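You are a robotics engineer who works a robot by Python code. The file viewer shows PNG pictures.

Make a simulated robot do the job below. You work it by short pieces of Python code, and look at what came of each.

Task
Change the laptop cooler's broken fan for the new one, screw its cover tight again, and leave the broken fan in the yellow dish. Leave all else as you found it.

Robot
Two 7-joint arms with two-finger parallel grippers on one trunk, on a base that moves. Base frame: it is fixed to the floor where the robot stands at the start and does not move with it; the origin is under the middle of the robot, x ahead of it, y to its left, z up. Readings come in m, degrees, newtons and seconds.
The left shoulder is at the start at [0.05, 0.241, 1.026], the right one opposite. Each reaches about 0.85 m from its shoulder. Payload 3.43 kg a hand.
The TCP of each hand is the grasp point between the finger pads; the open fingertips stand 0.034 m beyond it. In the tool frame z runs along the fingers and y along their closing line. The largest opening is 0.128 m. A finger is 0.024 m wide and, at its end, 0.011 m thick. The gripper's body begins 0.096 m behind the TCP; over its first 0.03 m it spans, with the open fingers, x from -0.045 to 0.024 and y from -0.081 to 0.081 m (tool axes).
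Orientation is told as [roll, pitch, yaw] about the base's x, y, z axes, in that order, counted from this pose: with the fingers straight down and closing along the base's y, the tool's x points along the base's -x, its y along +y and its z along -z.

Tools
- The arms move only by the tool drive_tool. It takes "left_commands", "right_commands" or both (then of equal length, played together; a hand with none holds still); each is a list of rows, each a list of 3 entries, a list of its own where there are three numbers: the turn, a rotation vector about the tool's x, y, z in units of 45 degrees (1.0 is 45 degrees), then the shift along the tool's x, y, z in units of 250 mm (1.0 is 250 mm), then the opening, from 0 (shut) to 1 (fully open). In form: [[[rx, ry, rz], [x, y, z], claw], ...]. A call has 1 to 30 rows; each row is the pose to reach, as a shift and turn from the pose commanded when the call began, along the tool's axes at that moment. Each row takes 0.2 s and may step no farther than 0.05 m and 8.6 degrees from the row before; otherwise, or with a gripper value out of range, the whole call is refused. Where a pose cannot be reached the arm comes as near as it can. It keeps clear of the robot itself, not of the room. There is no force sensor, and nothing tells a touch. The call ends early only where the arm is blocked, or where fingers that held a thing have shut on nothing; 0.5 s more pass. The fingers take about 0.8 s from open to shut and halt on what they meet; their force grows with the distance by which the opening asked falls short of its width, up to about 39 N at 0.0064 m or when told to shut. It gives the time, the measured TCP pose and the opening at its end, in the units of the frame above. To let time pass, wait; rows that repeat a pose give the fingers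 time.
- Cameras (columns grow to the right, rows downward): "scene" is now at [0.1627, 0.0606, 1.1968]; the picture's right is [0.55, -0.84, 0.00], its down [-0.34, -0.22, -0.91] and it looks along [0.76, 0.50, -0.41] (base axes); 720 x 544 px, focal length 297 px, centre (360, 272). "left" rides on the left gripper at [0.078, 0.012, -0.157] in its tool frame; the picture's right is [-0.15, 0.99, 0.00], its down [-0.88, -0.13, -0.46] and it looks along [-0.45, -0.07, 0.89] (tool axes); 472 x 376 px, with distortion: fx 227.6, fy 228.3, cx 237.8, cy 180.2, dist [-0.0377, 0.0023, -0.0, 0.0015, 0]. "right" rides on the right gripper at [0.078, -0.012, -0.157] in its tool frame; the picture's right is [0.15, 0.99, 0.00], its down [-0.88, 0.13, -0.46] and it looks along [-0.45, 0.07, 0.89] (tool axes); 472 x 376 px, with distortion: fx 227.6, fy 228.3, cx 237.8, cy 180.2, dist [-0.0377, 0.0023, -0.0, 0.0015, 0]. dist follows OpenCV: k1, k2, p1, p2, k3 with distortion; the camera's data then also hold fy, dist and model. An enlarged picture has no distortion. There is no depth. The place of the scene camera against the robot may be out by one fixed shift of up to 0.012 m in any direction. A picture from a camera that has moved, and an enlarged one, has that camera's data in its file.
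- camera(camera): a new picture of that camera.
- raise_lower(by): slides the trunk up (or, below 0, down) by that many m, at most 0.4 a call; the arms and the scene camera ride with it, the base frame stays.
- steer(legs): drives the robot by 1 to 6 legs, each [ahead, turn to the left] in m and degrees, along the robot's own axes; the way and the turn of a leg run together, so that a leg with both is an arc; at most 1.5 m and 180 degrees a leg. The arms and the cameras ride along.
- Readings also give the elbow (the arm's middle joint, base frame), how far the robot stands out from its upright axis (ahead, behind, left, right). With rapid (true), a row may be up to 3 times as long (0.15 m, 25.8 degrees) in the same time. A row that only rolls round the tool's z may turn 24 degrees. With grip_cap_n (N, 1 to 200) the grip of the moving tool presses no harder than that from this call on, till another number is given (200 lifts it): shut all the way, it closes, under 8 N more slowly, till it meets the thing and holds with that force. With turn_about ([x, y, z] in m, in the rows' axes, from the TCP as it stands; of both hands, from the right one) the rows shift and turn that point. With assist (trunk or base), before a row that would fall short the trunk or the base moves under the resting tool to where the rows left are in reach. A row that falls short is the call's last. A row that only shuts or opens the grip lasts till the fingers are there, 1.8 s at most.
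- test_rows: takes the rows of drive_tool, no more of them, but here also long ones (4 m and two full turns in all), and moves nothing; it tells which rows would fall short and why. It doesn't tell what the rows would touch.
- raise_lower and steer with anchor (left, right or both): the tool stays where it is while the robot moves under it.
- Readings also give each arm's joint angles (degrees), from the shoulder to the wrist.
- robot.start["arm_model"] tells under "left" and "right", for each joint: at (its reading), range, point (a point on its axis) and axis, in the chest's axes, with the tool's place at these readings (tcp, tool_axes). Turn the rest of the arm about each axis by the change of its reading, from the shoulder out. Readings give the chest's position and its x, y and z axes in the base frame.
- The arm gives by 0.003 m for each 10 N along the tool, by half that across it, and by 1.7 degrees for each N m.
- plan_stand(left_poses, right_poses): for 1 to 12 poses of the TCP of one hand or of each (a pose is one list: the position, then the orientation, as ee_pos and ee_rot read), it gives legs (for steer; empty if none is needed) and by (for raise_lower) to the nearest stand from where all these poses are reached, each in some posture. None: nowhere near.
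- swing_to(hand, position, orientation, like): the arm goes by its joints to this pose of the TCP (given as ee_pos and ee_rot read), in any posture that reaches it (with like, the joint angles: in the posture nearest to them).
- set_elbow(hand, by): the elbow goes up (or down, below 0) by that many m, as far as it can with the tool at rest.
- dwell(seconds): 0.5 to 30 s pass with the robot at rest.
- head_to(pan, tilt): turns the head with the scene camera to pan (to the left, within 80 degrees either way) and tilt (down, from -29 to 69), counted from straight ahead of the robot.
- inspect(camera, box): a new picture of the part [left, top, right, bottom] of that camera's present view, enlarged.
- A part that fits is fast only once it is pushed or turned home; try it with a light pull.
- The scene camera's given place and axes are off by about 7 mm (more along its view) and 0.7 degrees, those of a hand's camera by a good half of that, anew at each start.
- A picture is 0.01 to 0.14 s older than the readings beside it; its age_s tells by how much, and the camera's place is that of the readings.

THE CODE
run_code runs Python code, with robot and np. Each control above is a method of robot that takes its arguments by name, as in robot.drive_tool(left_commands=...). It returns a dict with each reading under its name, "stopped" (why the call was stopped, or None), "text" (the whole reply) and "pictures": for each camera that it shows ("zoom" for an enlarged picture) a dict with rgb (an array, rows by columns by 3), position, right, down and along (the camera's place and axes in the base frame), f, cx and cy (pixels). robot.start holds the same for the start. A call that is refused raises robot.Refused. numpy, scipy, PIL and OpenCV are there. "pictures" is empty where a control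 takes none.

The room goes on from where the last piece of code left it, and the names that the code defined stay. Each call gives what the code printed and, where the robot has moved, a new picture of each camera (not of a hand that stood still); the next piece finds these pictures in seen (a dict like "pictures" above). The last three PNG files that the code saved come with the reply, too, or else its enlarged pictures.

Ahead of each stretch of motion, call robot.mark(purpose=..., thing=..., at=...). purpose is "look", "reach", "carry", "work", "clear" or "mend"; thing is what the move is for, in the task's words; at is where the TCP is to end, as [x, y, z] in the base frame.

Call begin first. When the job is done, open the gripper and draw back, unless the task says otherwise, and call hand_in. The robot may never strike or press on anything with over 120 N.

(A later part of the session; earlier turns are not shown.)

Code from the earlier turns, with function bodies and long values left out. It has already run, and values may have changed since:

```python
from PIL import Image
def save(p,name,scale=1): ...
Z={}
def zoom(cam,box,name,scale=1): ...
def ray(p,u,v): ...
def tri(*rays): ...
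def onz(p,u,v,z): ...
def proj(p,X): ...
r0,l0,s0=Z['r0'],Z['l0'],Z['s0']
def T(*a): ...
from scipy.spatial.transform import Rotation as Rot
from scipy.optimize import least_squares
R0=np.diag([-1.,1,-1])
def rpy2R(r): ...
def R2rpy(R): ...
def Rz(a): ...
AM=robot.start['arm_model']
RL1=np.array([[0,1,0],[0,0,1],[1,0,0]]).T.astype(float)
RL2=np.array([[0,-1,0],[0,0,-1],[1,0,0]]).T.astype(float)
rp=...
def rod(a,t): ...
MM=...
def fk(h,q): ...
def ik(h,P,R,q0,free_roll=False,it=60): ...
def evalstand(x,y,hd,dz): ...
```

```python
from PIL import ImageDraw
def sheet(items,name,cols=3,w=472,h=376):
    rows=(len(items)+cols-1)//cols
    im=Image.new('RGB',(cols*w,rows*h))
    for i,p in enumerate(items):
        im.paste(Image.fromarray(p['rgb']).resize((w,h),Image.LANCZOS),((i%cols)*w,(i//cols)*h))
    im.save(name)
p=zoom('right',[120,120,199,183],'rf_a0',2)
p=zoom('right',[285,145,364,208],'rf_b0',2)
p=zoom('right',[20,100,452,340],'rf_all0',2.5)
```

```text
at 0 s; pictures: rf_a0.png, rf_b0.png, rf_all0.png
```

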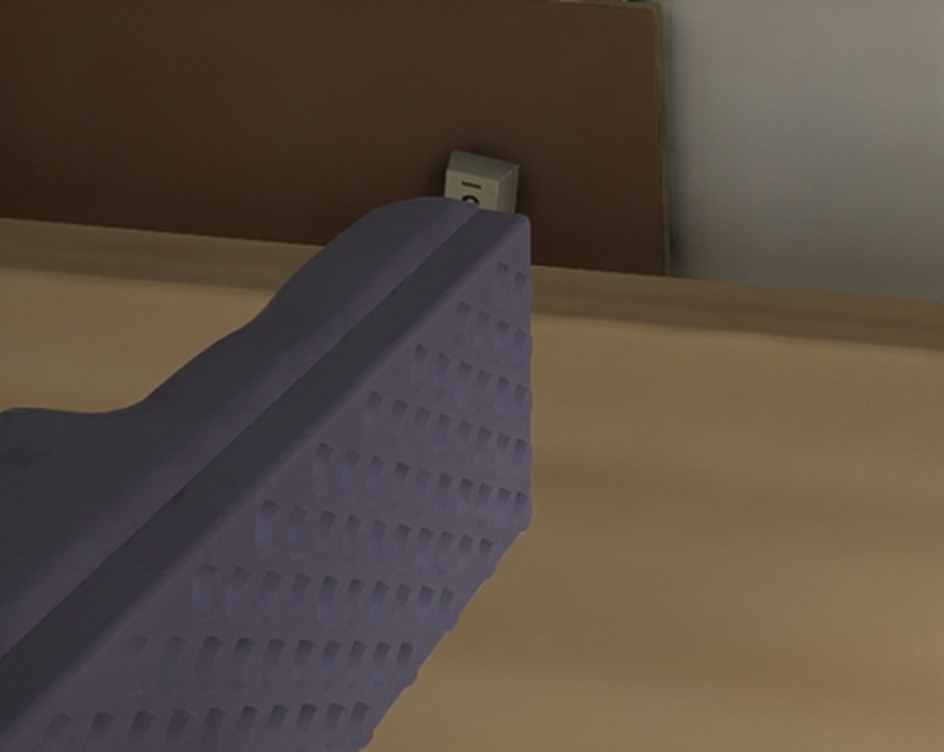

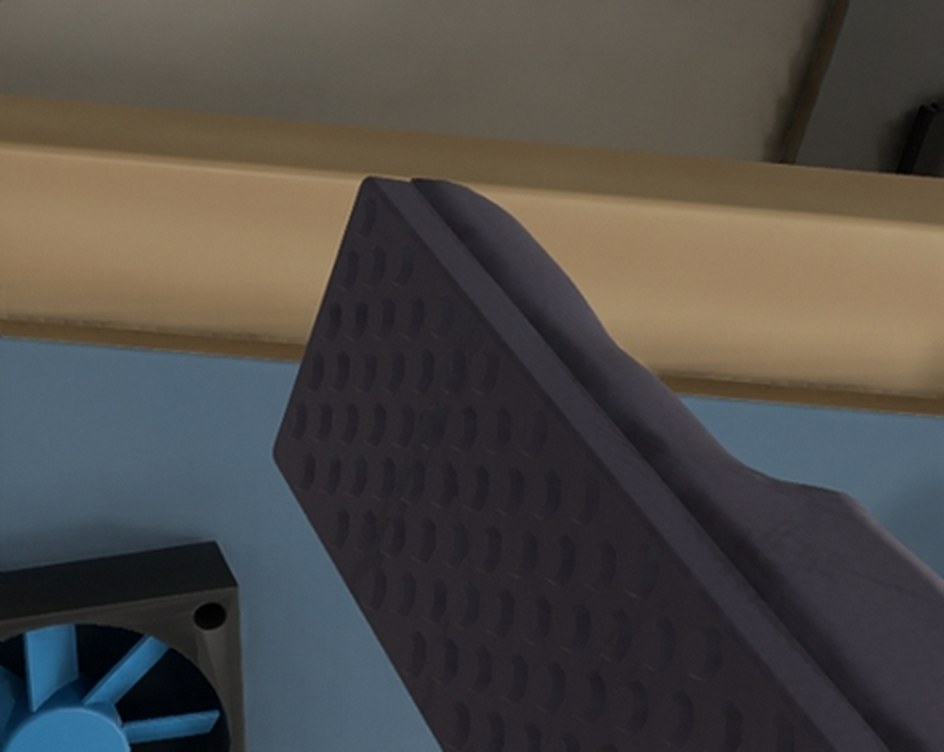

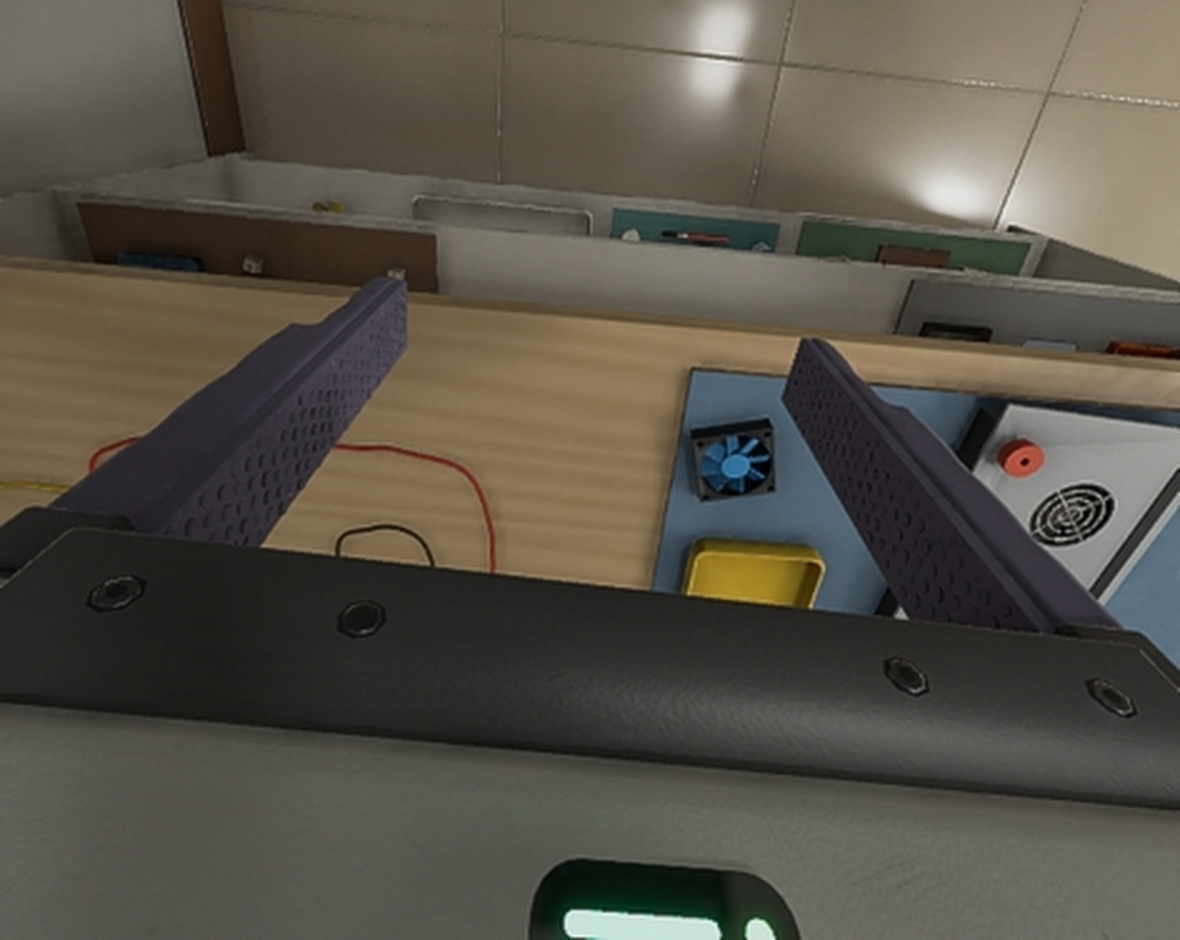

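```python
p=zoom('left',[120,155,199,218],'lf_a0',2)
p=zoom('left',[280,135,359,198],'lf_b0',2)
p=zoom('scene',[90,160,290,315],'s_lf',1.8)
```

```text
at 0 s; pictures: lf_a0.png, lf_b0.png, s_lf.png
```

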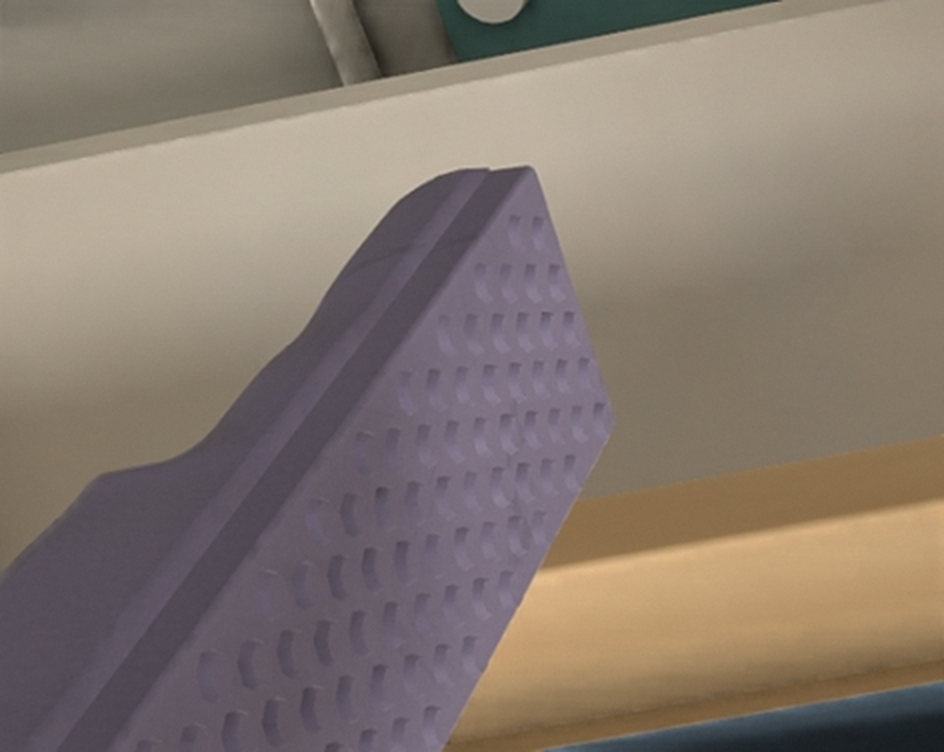

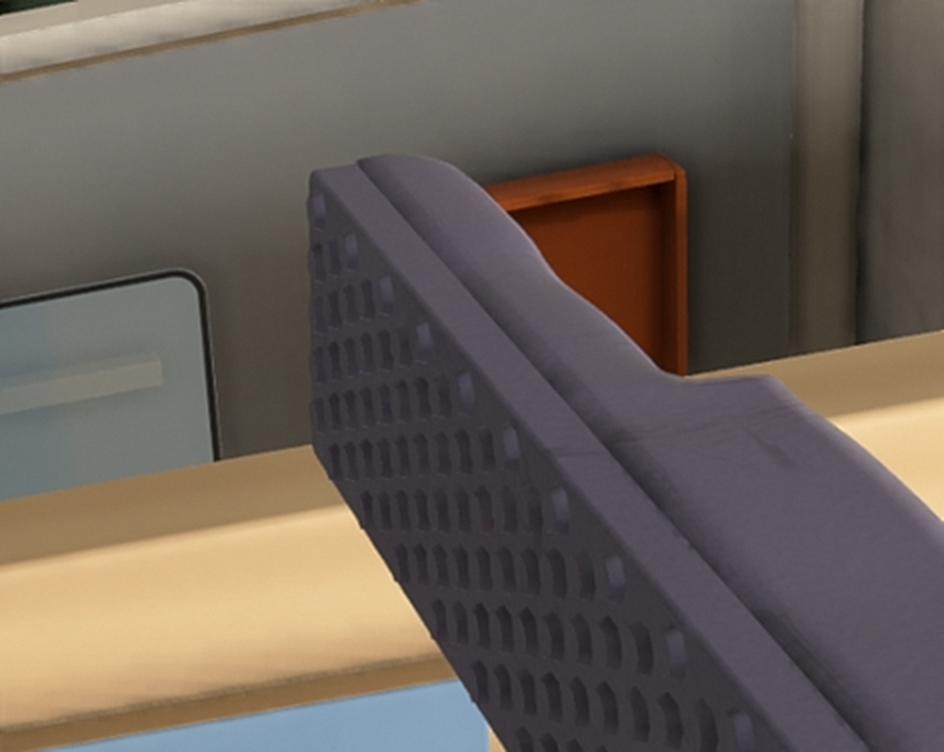

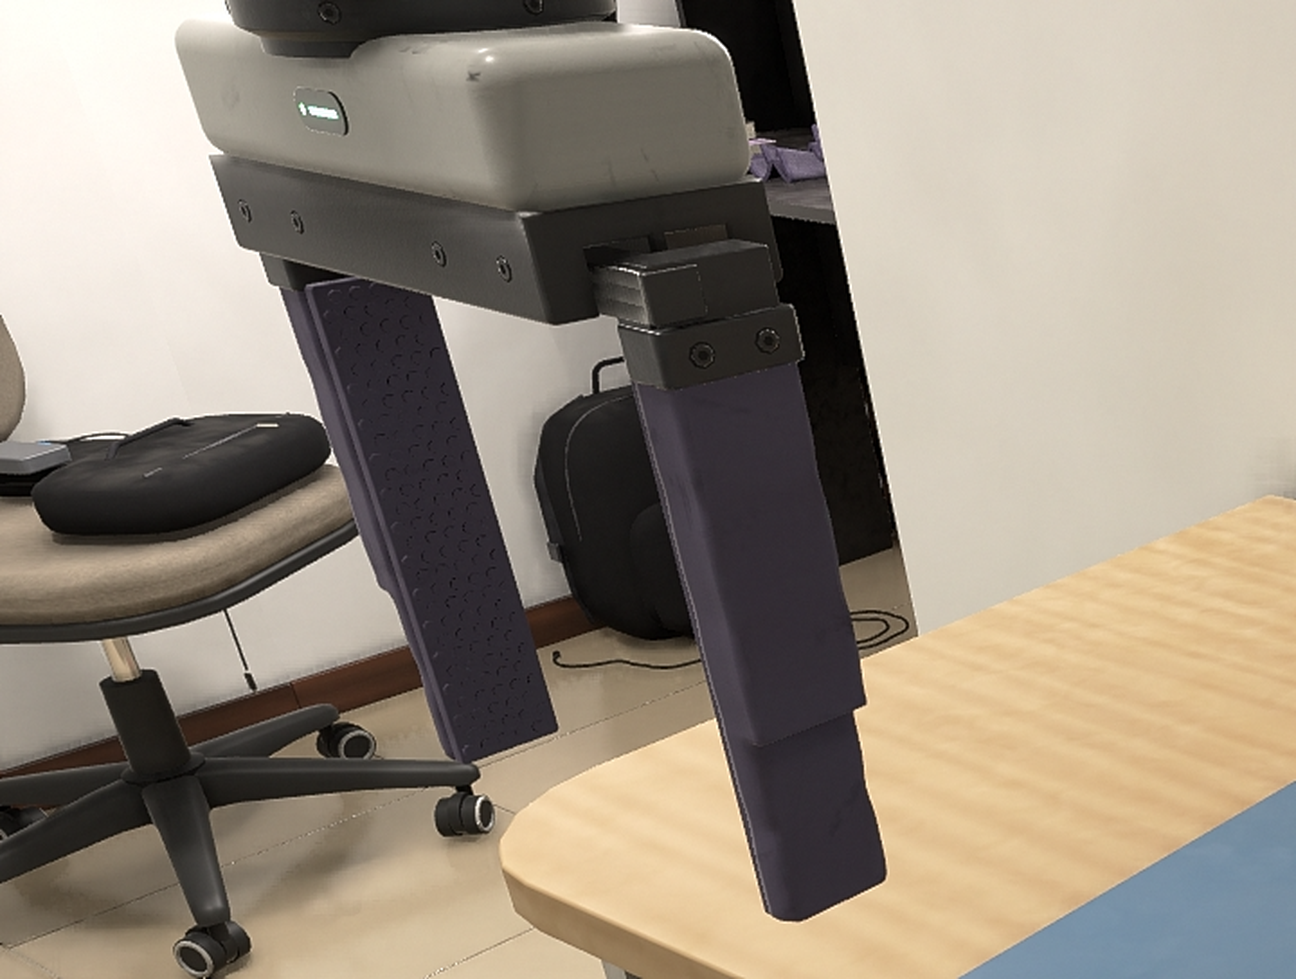

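```python
def toolray(p,u,v,st,h):
    o,d=ray(p,u,v); R=rpy2R(st[h+'_ee_rot']); P=np.array(st[h+'_ee_pos']); return R.T@(o-P),R.T@d
FT={'right':[('rf_a0',530,214,(.012,-.064)),('rf_a0',529,527,(-.012,-.064)),('rf_b0',365,175,(.012,.064)),('rf_b0',272,455,(-.012,.064))],
    'left':[('lf_a0',533,163,(.012,-.064)),('lf_a0',614,428,(-.012,-.064)),('lf_b0',311,170,(.012,.064)),('lf_b0',313,450,(-.012,.064))]}
for h in FT:
    for n,u,v,xy in FT[h]:
        o,d=toolray(Z[n],u,v,robot.start,h); print(h,o,o+d*(0.034-o[2])/d[2],xy)
robot.mark(purpose='reach',thing='laptop cooler',at=[0.446,0.413,1.148])
r=robot.raise_lower(by=0.10); print(r['stopped'])
r=robot.steer(legs=[[0.19,50]]); print(r['text'])
```

```text
right [ 0.0783 -0.0117 -0.1549] [ 0.014  -0.0655  0.034 ] (0.012, -0.064)
right [ 0.0783 -0.0117 -0.1549] [-0.011  -0.0655  0.034 ] (-0.012, -0.064)
right [ 0.0783 -0.0117 -0.1549] [0.0137 0.0689 0.034 ] (0.012, 0.064)
right [ 0.0783 -0.0117 -0.1549] [-0.0106  0.0689  0.034 ] (-0.012, 0.064)
left [ 0.0779  0.0118 -0.1568] [ 0.0029 -0.068   0.034 ] (0.012, -0.064)
left [ 0.0779  0.0118 -0.1568] [-0.0213 -0.0684  0.034 ] (-0.012, -0.064)
left [ 0.0779  0.0118 -0.1568] [0.0024 0.0617 0.034 ] (0.012, 0.064)
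left [ 0.0779  0.0118 -0.1568] [-0.021   0.0616  0.034 ] (-0.012, 0.064)
None
time: 4.5
left_ee_pos: [0.0294, 0.6687, 1.1207]
left_ee_rot: [0.0, -0.2, 49.9]
left_opening: 0.1281
left_joint angles: [-1.1, 118.0, 17.2, 90.4, 119.0, -103.8, 8.7]
left_elbow: [-0.1738, 0.4662, 1.2749]
right_ee_pos: [0.4493, 0.4201, 1.1468]
right_ee_rot: [0.0, 0.0, 50.0]
right_opening: 0.1281
right_joint angles: [112.6, 3.9, -72.3, 67.9, 105.4, -115.3, 71.0]
right_elbow: [0.5723, 0.1793, 1.2471]
trunk travel left (down, up): [-0.296, 0.105]
robot x, y, heading: [0.1683, 0.082, 49.9]
stands out: [0.485, 0.28, 0.576, 0.312]
chest position: [0.1702, 0.0783, 1.1255]
chest axes: [[0.6435, 0.7655, 0.0003], [-0.7655, 0.6435, 0.0003], [0.0, -0.0004, 1.0]]
head pan, tilt: [33.2, 24.2]
at 5 s; pictures: scene, right, left
```

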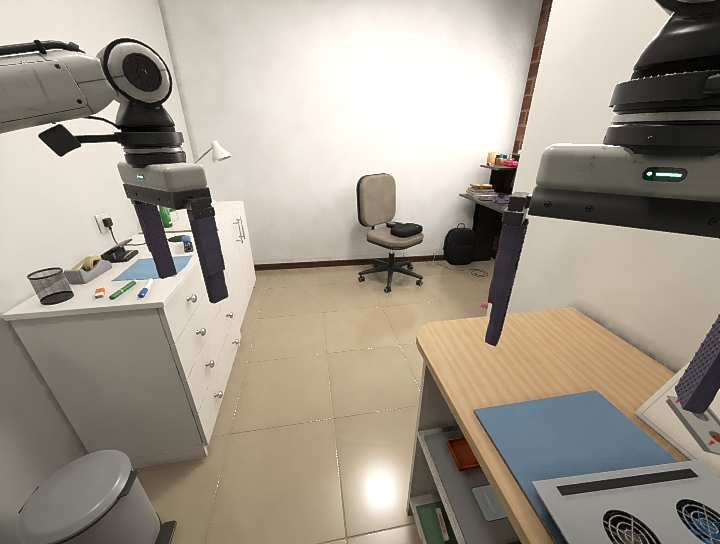

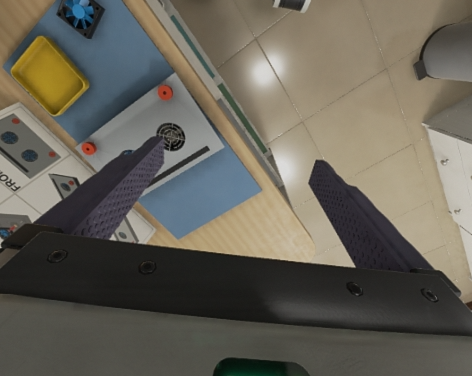

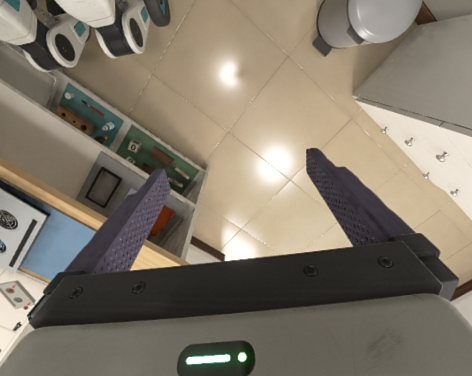

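```python
sc=seen['scene']; print('dresser',onz(sc,207,456,0),onz(sc,255,285,0),onz(sc,100,470,0))
for k in Z: Z[k]['st']=robot.start
robot.mark(purpose='look',thing='laptop cooler',at=[0.449,0.42,1.147])
ST=robot.head_to(pan=-27,tilt=52); print(ST['text'])
_zoom=zoom
def zoom(cam,box,name,scale=1):
    p=_zoom(cam,[int(round(b)) for b in box],name,scale); p['st']=ST; p['cam']=cam; return p
for k,c in [('r0','right'),('l0','left'),('s0','scene')]: Z[k]['cam']=c
p=zoom('right',[0,0,270,215],'r1',3)
p=zoom('scene',[160,120,560,422],'s4',2)
```

```text
dresser [-0.3481  1.1917  0.    ] [-0.4775  2.9217  0.    ] [-0.7825  1.1818  0.    ]
time: 6.2
left_ee_pos: [0.0291, 0.6691, 1.1204]
left_ee_rot: [0.0, -0.1, 49.9]
left_opening: 0.1281
left_joint angles: [-1.1, 118.0, 17.2, 90.5, 119.0, -103.8, 8.7]
left_elbow: [-0.1738, 0.4662, 1.2749]
right_ee_pos: [0.4498, 0.4185, 1.1471]
right_ee_rot: [0.0, 0.0, 50.0]
right_opening: 0.1281
right_joint angles: [112.6, 3.9, -72.3, 67.9, 105.4, -115.3, 71.0]
right_elbow: [0.5699, 0.1797, 1.2525]
trunk travel left (down, up): [-0.296, 0.105]
robot x, y, heading: [0.1685, 0.0822, 50.0]
stands out: [0.485, 0.28, 0.576, 0.312]
chest position: [0.1704, 0.0788, 1.1255]
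chest axes: [[0.6432, 0.7657, 0.0], [-0.7657, 0.6432, 0.0], [0.0, 0.0, 1.0]]
head pan, tilt: [-26.9, 51.9]
at 6 s; pictures: scene, r1.png, s4.png
```

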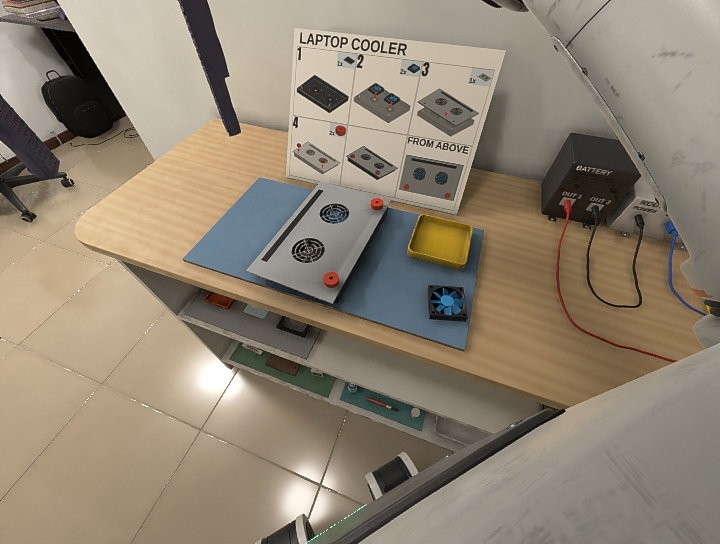

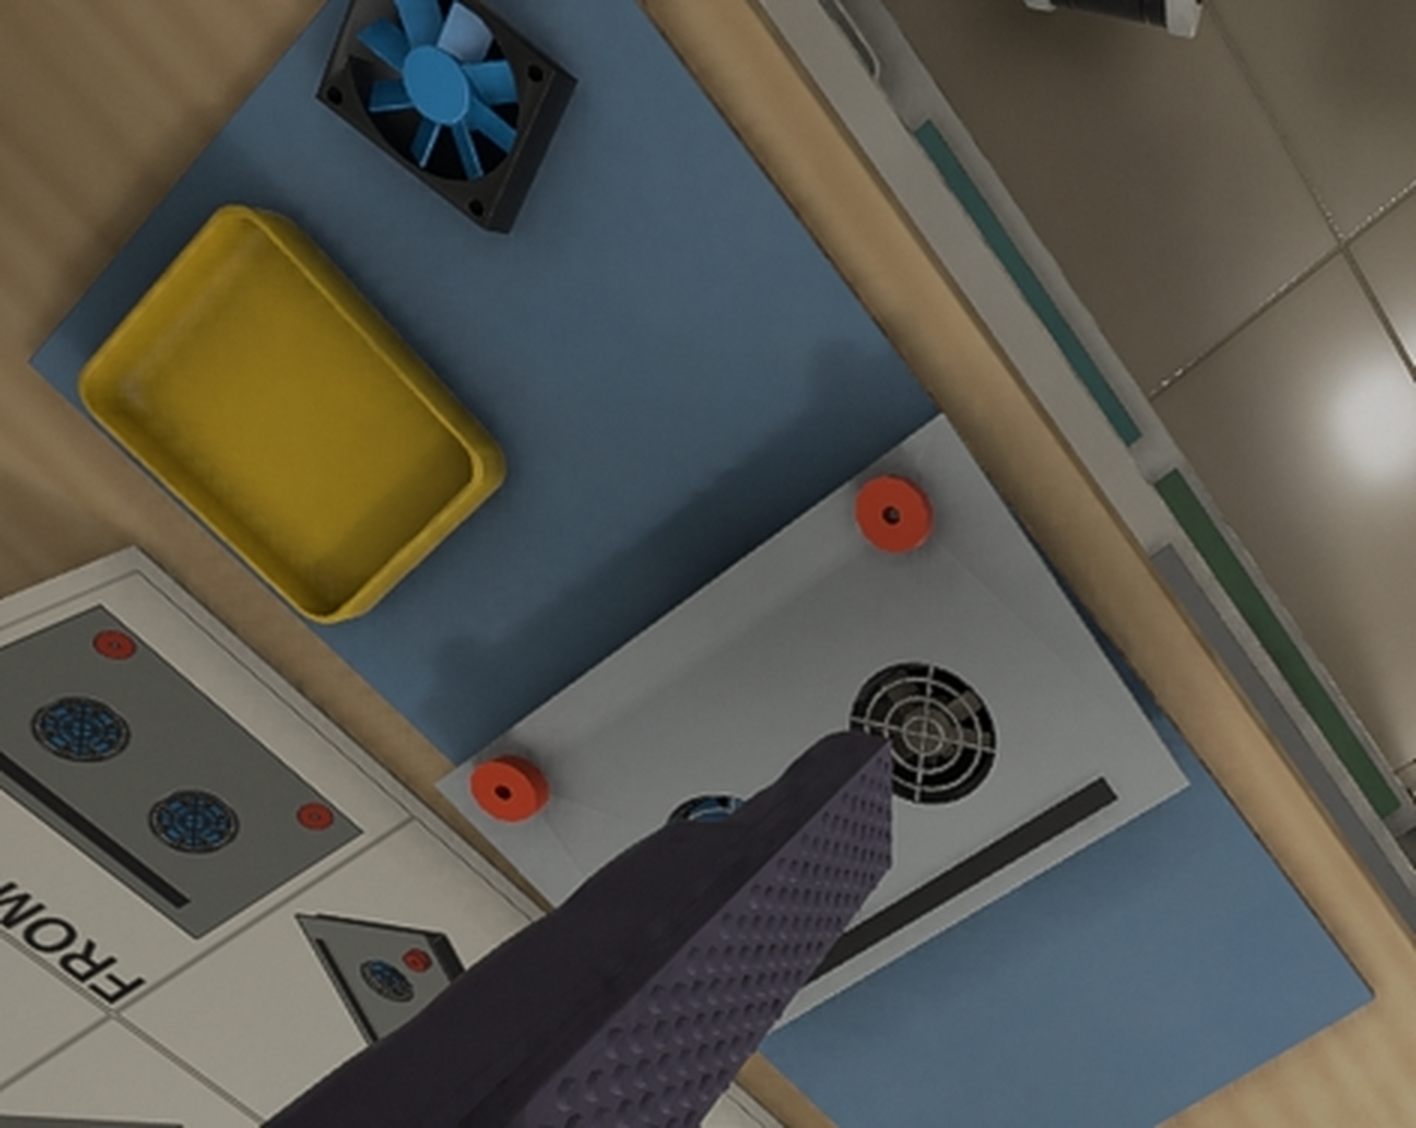

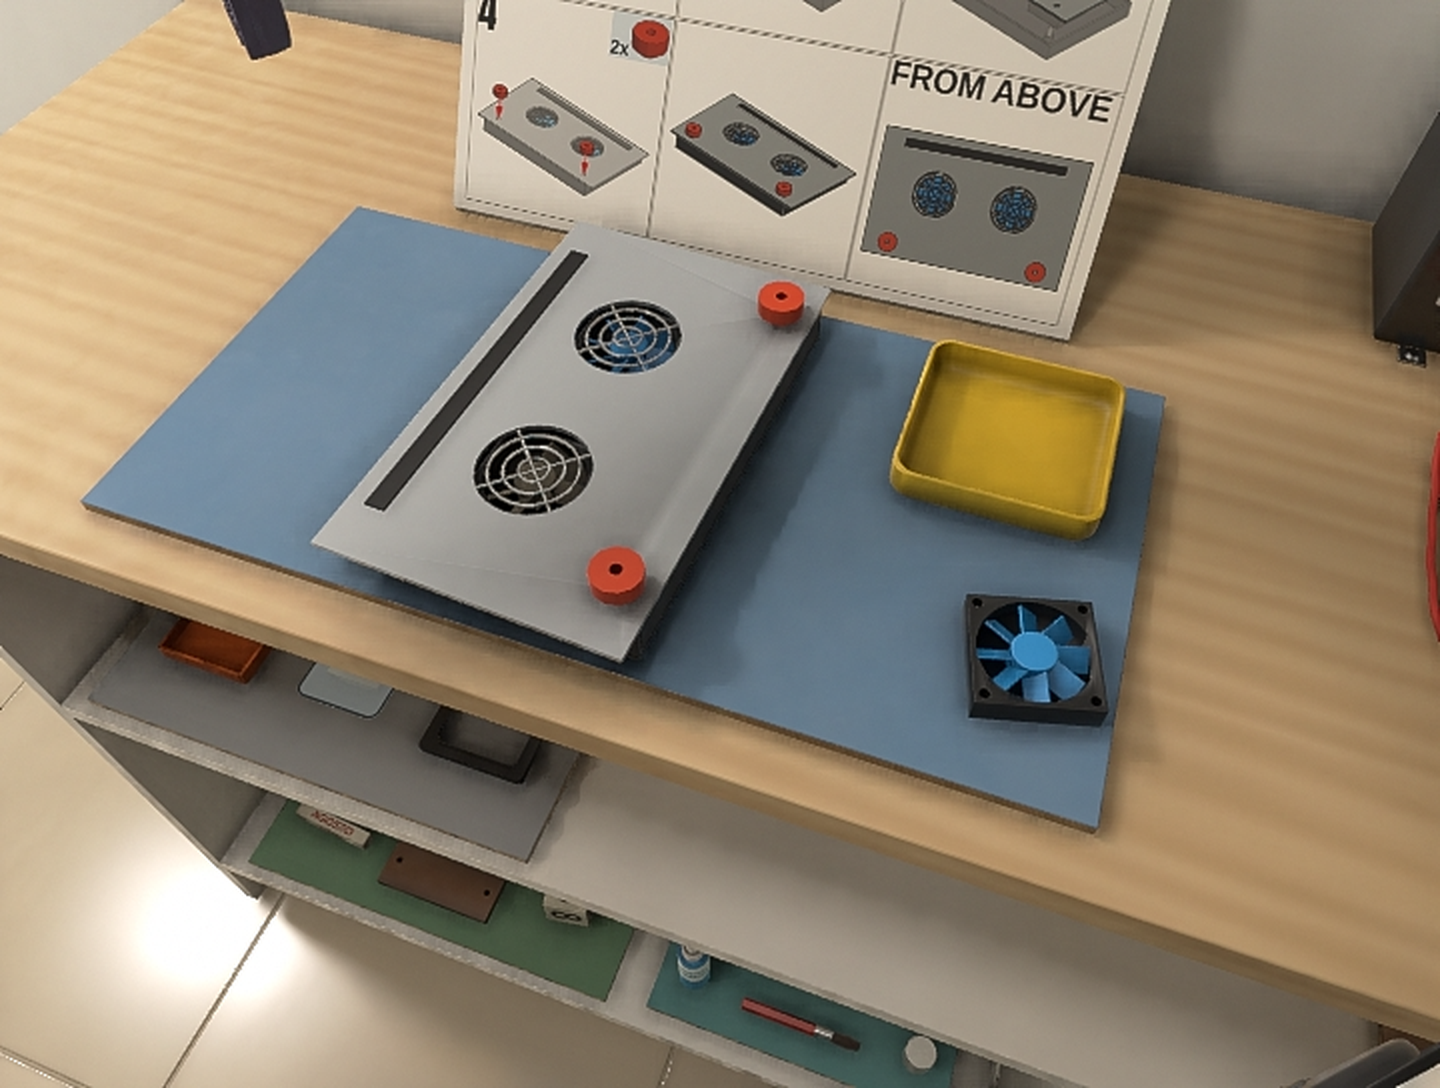

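```python
p=zoom('left',[0,160,140,290],'l1',2)
for n in ['r0','r1','l0','l1']:
    p=Z[n]; h=p['cam']; st=p['st']; R=rpy2R(st[h+'_ee_rot']); P=np.array(st[h+'_ee_pos'])
    print(n,R.T@(p['position']-P),R.T@p['right'],R.T@p['down'],R.T@p['along'])
    C=np.array(st['chest position']);Rc=np.array(st['chest axes']).T
    pp,RR,_,_=fk(h,np.array(st[h+'_joint angles'])); print('   fk',C+Rc@pp,P,R2rpy(Rc@RR), (Rc@RR).T@(p['position']-C-Rc@pp))
print({k:v for k,v in robot.start['pictures']['right'].items() if k!='rgb'})
r=robot.camera(camera='right'); print(r['text'],r.keys(),{k:v for k,v in r['pictures']['right'].items() if k!='rgb'})
print({k:v for k,v in Z['s4'].items() if k not in('rgb','st')})
```

```text
r0 [ 0.0783 -0.0117 -0.1549] [ 0.1485  0.9888 -0.0021] [-0.8805  0.1312 -0.4557] [-0.4504  0.0696  0.8901]
   fk [0.4404 0.0049 1.0474] [0.4407 0.0044 1.0478] [-0.0655 -0.0467  0.1071] [ 0.0779 -0.0119 -0.1553]
r1 [ 0.0773 -0.0103 -0.1571] [0.146  0.9893 0.0021] [-0.8804  0.1308 -0.4558] [-0.4512  0.0647  0.8901]
   fk [0.4497 0.4189 1.1475] [0.4498 0.4185 1.1471] [-0.0052 -0.0135 50.0105] [ 0.0774 -0.0106 -0.1567]
l0 [ 0.0779  0.0118 -0.1568] [-0.1481  0.9889 -0.0009] [-0.8791 -0.1321 -0.458 ] [-0.453  -0.067   0.8889]
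   fk [0.3607 0.4859 1.0205] [0.3594 0.4856 1.0214] [-0.0594 -0.0124  0.0318] [ 0.0789  0.0115 -0.1578]
l1 [ 0.0781  0.0101 -0.1573] [-0.144   0.9896 -0.    ] [-0.8811 -0.1282 -0.4553] [-0.4506 -0.0656  0.8903]
   fk [0.0302 0.6673 1.1209] [0.0291 0.6691 1.1204] [ 0.0406 -0.0125 49.9991] [ 0.0777  0.0123 -0.1567]
{'position': array([ 0.3624, -0.0069,  1.2027]), 'right': array([-0.1468,  0.9891,  0.0004]), 'down': array([0.8807, 0.1305, 0.4555]), 'along': array([ 0.4505,  0.0673, -0.8902]), 'f': 227.6, 'cx': 237.8, 'cy': 180.2, 'fy': 228.3, 'dist': array([-0.0377,  0.0023, -0.    ,  0.0015,  0.    ]), 'model': 'radial', 'age_s': 0.035}
taken dict_keys(['stopped', 'text', 'taken', 'pictures']) {'position': array([0.408 , 0.3527, 1.3042]), 'right': array([-0.8517,  0.5241, -0.0021]), 'down': array([0.4657, 0.7585, 0.4558]), 'along': array([ 0.2405,  0.3872, -0.8901]), 'f': 227.6, 'cx': 237.8, 'cy': 180.2, 'fy': 228.3, 'dist': array([-0.0377,  0.0023, -0.    ,  0.0015,  0.    ]), 'model': 'radial', 'age_s': 0.033}
{'position': array([0.2958, 0.1671, 1.2475]), 'right': array([ 0.3926, -0.9197,  0.    ]), 'down': array([-0.7238, -0.309 , -0.6169]), 'along': array([ 0.5674,  0.2422, -0.787 ]), 'f': 534.0, 'cx': 360.0, 'cy': 273.8, 'age_s': 0.045, 'scale': 2, 'cam': 'scene'}
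at 6 s; pictures: l1.png
```

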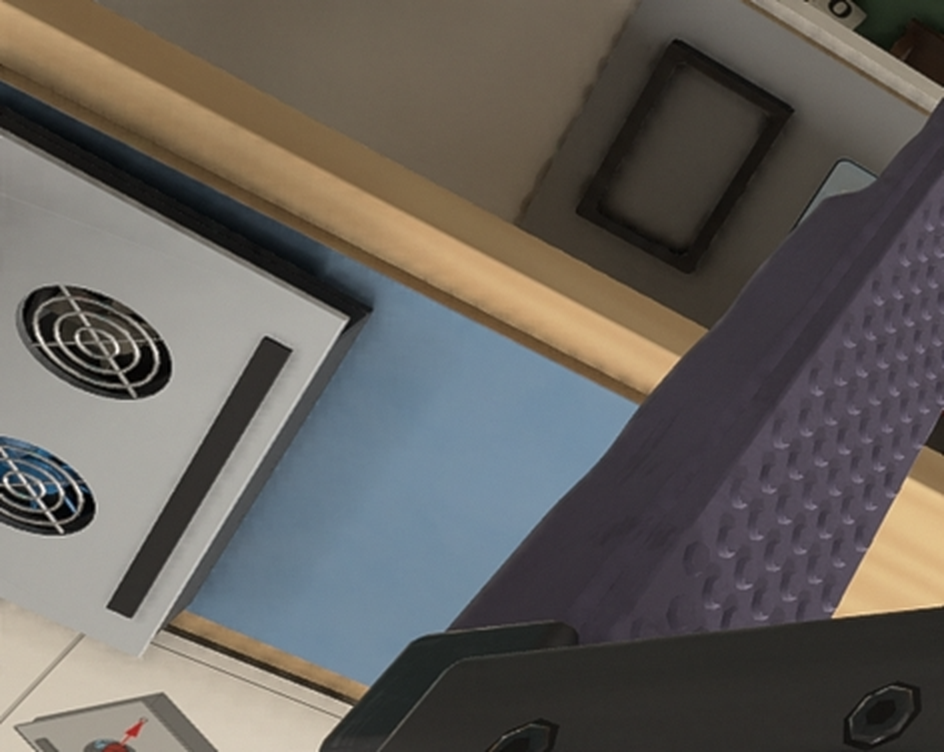

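```python
def orth(R):
    U,_,V=np.linalg.svd(R); return U@V
def toolpose(st,h):
    C=np.array(st['chest position']);Rc=np.array(st['chest axes']).T
    pp,RR,_,_=fk(h,np.array(st[h+'_joint angles']))
    return 0.65*(C+Rc@pp)+0.35*np.array(st[h+'_ee_pos']), orth(0.6*Rc@RR+0.4*rpy2R(st[h+'_ee_rot']))
NOM={'right':(np.array([.078,-.012,-.157]),orth(np.array([[.147,.989,0],[-.880,.131,-.456],[-.451,.067,.890]]).T)),
     'left':(np.array([.078,.012,-.157]),orth(np.array([[-.147,.989,0],[-.880,-.131,-.456],[-.451,-.067,.890]]).T))}
CAL={c:np.zeros(6) for c in ('scene','left','right')}; SH=np.zeros(3)
def mount(c,cal=None):
    d=(cal or CAL)[c]; t,R=NOM[c]; return t+d[:3],R@Rot.from_rotvec(d[3:]).as_matrix()
def campose(p,cal=None,sh=None):
    c=p['cam']; d=(cal or CAL)[c]
    if c=='scene':
        if 'R' not in p: p['R']=orth(np.array([p['right'],p['down'],p['along']]).T)
        R=p['R']; Rc=np.array(p['st']['chest axes']).T
        return p['position']+R@d[:3]+Rc@(SH if sh is None else sh),R@Rot.from_rotvec(d[3:]).as_matrix()
    if 'tp' not in p: p['tp']=toolpose(p['st'],c)
    P,R=p['tp']; t,Rm=mount(c,cal); return P+R@t,R@Rm
def nrm(p,u,v):
    s=p.get('scale',1); u=(u+.5)/s-.5; v=(v+.5)/s-.5
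    d=np.array([(u-p['cx'])/p['f'],(v-p['cy'])/p.get('fy',p['f']),1]); return d/np.linalg.norm(d)
for n in ('rf_a0','rf_b0'): Z[n]['cam']='right'
for n in ('lf_a0','lf_b0'): Z[n]['cam']='left'
OBS={'r0':dict(nutA=(610.5,273),cNR=(582,182),cNL=(940,233),g1=(685,359),hub=(147,279),h1=(90,244),h2=(198,228),h3=(202,315),h4=(100,329),mNR=(77,127)),
'l0':dict(nutA=(183,432),cNR=(100,309),cNL=(695,236),g1=(480,491)),
's0':dict(nutA=(639,540),nutB=(880,321),cNR=(629,640),cNL=(301,491),cFL=(665,251),cFR=(942,329),g1=(566,454),g2=(699,349),hub=(1161,709),h1=(1241,771),h2=(1088,743),h3=(1089,648),h4=(1231,672),mNR=(1241,936),mNL=(64,449),mFL=(431,234)),
'r1':dict(nutA=(891,515),nutB=(502,792),cNR=(943,413),cNL=(1189,784),cFR=(436,784),g1=(924,735),hub=(436,85),h2=(535,73),h3=(476,207),h4=(335,94),mNL=(1373,996),mFR=(31,360)),
's4':dict(nutA=(615.5,569),nutB=(781,296),cNR=(622,659),cNL=(312,541),cFL=(577,222),cFR=(830,289),g1=(534,470),g2=(628,337),hub=(1034,651),h1=(1094,699),h2=(984,693),h3=(977,602),h4=(1082,608),mNR=(1098,825),mNL=(82,501),mFL=(358,207),mFR=(1165,396)),
'l1':dict(cNL=(349,319),cFL=(139,658),g1=(95,342),g2=(23,486))}
PT={}; VD={}
def ba(verbose=True):
    global SH
    views=list(OBS); names=sorted({k for v in views for k in OBS[v] if sum(k in OBS[w] for w in views)>1})
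    grp=sorted({(Z[v]['cam'],Z[v]['st']['time']) for v in views})
    for k in names:
        if k not in PT:
            rs=[]
            for v in views:
                if k in OBS[v]:
                    o,R=campose(Z[v]); rs.append((o,R@nrm(Z[v],*OBS[v][k])))
            PT[k]=tri(*rs)[0]
    x0=np.r_[CAL['scene'],CAL['left'],CAL['right'],SH,np.zeros(6*len(grp)),np.concatenate([PT[k] for k in names])]
    pre={v:([names.index(k) for k in OBS[v] if k in names],np.array([nrm(Z[v],*OBS[v][k]) for k in OBS[v] if k in names])) for v in views}
    def un(x): return dict(scene=x[:6],left=x[6:12],right=x[12:18]),x[18:21],x[21:21+6*len(grp)].reshape(-1,6),x[21+6*len(grp):].reshape(-1,3)
    def res(x,rep=False):
        cal,sh,vd,P=un(x); out=[cal['scene']/np.r_[[.006]*3,[.008]*3],cal['left']/np.r_[[.004]*3,[.005]*3],cal['right']/np.r_[[.004]*3,[.005]*3],sh/.005,(vd/np.r_[[.0005]*3,[.001]*3]).ravel()]
        for v in views:
            p=Z[v]; o,R=campose(p,cal,sh); d=vd[grp.index((p['cam'],p['st']['time']))]; o=o+d[:3]; R=Rot.from_rotvec(d[3:]).as_matrix()@R
            idx,N=pre[v]
            if not len(idx): continue
            X=(P[idx]-o)@R; X/=np.linalg.norm(X,axis=1)[:,None]
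            sg=np.hypot(0.4/p['f'],0.0003); e=(X-N)/sg; out.append(e.ravel())
            if rep: print(v,np.round(np.linalg.norm(e,axis=1),1),d[:3]*1000)
        for h in FT:
            t,Rm=mount(h,cal)
            for n,u,v,xy in FT[h]:
                X=Rm.T@(np.array([xy[0],xy[1],.034])-t); e=(X/np.linalg.norm(X)-nrm(Z[n],u,v))/0.0025; out.append(e)
                if rep: print(n,e.round(1),end=' ')
        for g in LEVEL:
            zz=np.array([P[names.index(k),2] for k in g if k in names]); out.append((zz-zz.mean())/0.0002)
        return np.concatenate(out)
    s=least_squares(res,x0,x_scale=1e-3)
    cal,sh,vd,P=un(s.x); CAL.update(cal); SH=sh
    for g,d in zip(grp,vd): VD[g]=d
    sd=np.sqrt(np.diag(np.linalg.inv(s.jac.T@s.jac))); sP=un(sd)[3]
    for k,q in zip(names,P): PT[k]=q
    if verbose:
        res(s.x,True); print(); print(CAL,SH)
        for k,e in zip(names,sP): print(k,PT[k],(e*1000).round(1))
LEVEL=[['cNR','cNL','cFL','cFR'],['mNR','mNL','mFL','mFR'],['nutA','nutB'],['h1','h2','h3','h4'],['g1','g2']]
ba()
```

```text
r0 [0.4 1.1 0.2 0.9 0.4 0.5 0.2 0.3 0.7 0.2] [-0.0939 -0.289  -0.0753]
l0 [0.4 0.7 0.1 0.8] [-0.1383  0.1737 -0.1698]
s0 [0.5 0.4 0.5 0.4 0.6 1.1 0.7 0.8 0.1 0.6 0.5 0.5 0.8 1.1 0.6 0.7] [ 0.0276  0.1955 -0.3581]
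r1 [0.4 0.8 1.1 0.4 0.9 0.8 0.7 0.6 0.6 0.3 1.  0.8] [-0.2026  0.1678  0.0426]
s4 [0.5 0.5 0.4 0.7 1.  0.1 0.7 0.6 0.6 1.1 0.7 0.5 0.5 1.2 0.5 0.6 0.7] [ 0.1528 -0.143   0.3649]
l1 [1.8 1.3 0.2 0.1] [ 0.2544 -0.105   0.1956]
rf_a0 [ 0.3 -0.1  0.1] rf_a0 [0.4 0.1 0.1] rf_b0 [-0.2 -0.6  0. ] rf_b0 [-0.5  0.8  0.2] lf_a0 [-0.1 -0.1 -0. ] lf_a0 [0.5 0.2 0.2] lf_b0 [-0.2 -0.9 -0.1] lf_b0 [0.1 0.7 0. ] 
{'scene': array([ 0.0062, -0.0027,  0.0044, -0.0177, -0.0014, -0.    ]), 'left': array([0.0066, 0.0019, 0.0019, 0.006 , 0.0033, 0.0008]), 'right': array([-0.0041, -0.0001,  0.0107, -0.0018, -0.0007, -0.0017])} [ 0.0016 -0.0013  0.0007]
cFL [0.7982 0.4733 0.8304] [1.7 1.1 1.2]
cFR [0.799  0.3037 0.8304] [1.7 0.9 1.2]
cNL [0.5194 0.4742 0.8303] [0.9 0.7 1.2]
cNR [0.5191 0.3038 0.8304] [0.9 0.6 1.2]
g1 [0.6032 0.3966 0.8306] [1.1 0.7 1.2]
g2 [0.7136 0.3965 0.8306] [1.5 0.9 1.3]
h1 [0.5896 0.101  0.8194] [1.1 0.7 1.2]
h2 [0.5734 0.1483 0.8194] [1.  0.7 1.2]
h3 [0.6209 0.1641 0.8194] [1.2 0.7 1.2]
h4 [0.6369 0.1165 0.8194] [1.2 0.8 1.2]
hub [0.6052 0.1324 0.8183] [1.2 0.7 1.3]
mFL [0.7852 0.6398 0.8032] [2.1 2.  1.4]
mFR [0.8168 0.1009 0.8032] [1.9 1.1 1.4]
mNL [0.5073 0.6243 0.8032] [1.1 1.4 1.4]
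mNR [0.5383 0.0853 0.8032] [1.1 0.7 1.4]
nutA [0.5532 0.3227 0.8465] [0.9 0.7 1.2]
nutB [0.7635 0.3222 0.8465] [1.5 0.9 1.2]
at 6 s; pictures: none, as the robot has not moved
```

```python
def cpose(p):
    o,R=campose(p); d=VD.get((p['cam'],p['st']['time']))
    if d is not None: o=o+d[:3]; R=Rot.from_rotvec(d[3:]).as_matrix()@R
    return o,R
def ray(p,u,v):
    o,R=cpose(p); return o,R@nrm(p,u,v)
def onp(p,u,v,ax,val):
    o,d=ray(p,u,v); return o+d*(val-o[ax])/d[ax]
def proj(p,X):
    o,R=cpose(p); s=p.get('scale',1); c=(np.array(X)-o)@R
    u=p['cx']+p['f']*c[...,0]/c[...,2]; v=p['cy']+p.get('fy',p['f'])*c[...,1]/c[...,2]
    return np.stack([(u+.5)*s-.5,(v+.5)*s-.5],-1)
for n in ('s1','s2','s3'): Z[n]['cam']='scene'
s1,s2,s3=Z['s1'],Z['s2'],Z['s3']
print('corner',onp(s1,469,697,1,.3038),onp(s1,468,724,1,.3038),'base edge',onp(s1,572,640,1,.3038),onp(s1,570,775,1,.3038),onp(s1,565,810,1,.3038))
print('far',onp(s2,833,338,1,.3037),onp(s2,771,430,1,.3037),onp(s2,757,600,1,.3037))
print('left',onp(s3,139,393,1,.4742),onp(s3,140,413,1,.4742),onp(s3,265,475,1,.4742),onp(s3,269,515,1,.4742))
for n,p,vs in [('nutA',s1,[(371,285),(395,240),(450,210),(523,202),(592,215),(640,249),(656,295),(634,338),(577,369),(500,377),(428,362)]),('nutB',s2,[(402,295),(418,262),(465,238),(527,231),(594,239),(646,265),(667,300),(652,331),(600,352),(540,356),(475,348)])]:
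    V=np.array([onz(p,u,v,.8465) for u,v in vs])
    s=least_squares(lambda x:np.linalg.norm(V[:,:2]-x[:2],axis=1)-x[2],np.r_[PT[n][:2],.013]); print(n,s.x,np.round(np.degrees(np.arctan2(V[:,1]-s.x[1],V[:,0]-s.x[0]))%30))
v=onz(s1,500,377,.8465); print(onp(s1,500,465,0,v[0]))
def look(cam,X,half,name,scale=2):
    # enlarged picture around the world point X
    p=dict(robot.camera(camera=cam)['pictures'][cam]); p['cam']=cam;p['st']=ST
    o,R=cpose(p); c=(np.array(X)-o)@R; x,y=c[:2]/c[2]; k=1
    if cam!='scene': r2=x*x+y*y; k=1-.0377*r2+.0023*r2*r2
    u=p['cx']+p['f']*x*k; v=p['cy']+p['f']*y*k; H,W=p['rgb'].shape[:2]; hv=half*H/W
    u=np.clip(u,half,W-half); v=np.clip(v,hv,H-hv)
    return zoom(cam,[u-half,v-hv,u+half,v+hv],name,scale)
look('scene',PT['g1'],30,'a',1.3); look('scene',PT['g2'],30,'b',1.3); zoom('scene',[285,60,425,135],'c',2);
```

```text
corner [0.5188 0.3038 0.831 ] [0.5185 0.3038 0.8281] base edge [0.5352 0.3038 0.8258] [0.5347 0.3038 0.8103] [0.5338 0.3038 0.8067]
far [0.8    0.3037 0.8292] [0.7849 0.3037 0.8252] [0.7851 0.3037 0.8044]
left [0.5191 0.4742 0.8304] [0.5189 0.4742 0.828 ] [0.5345 0.4742 0.8108] [0.5344 0.4742 0.8056]
nutA [0.553  0.3223 0.0135] [ 1.  0.  1.  0.  0. 30. 29. 30.  0. 29. 29.]
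nutB [0.7625 0.3214 0.0134] [ 5.  3. 30. 30.  0. 29. 27. 27. 25. 28. 30.]
[0.5414 0.3159 0.8363]
at 6 s; pictures: a.png, b.png, c.png
```

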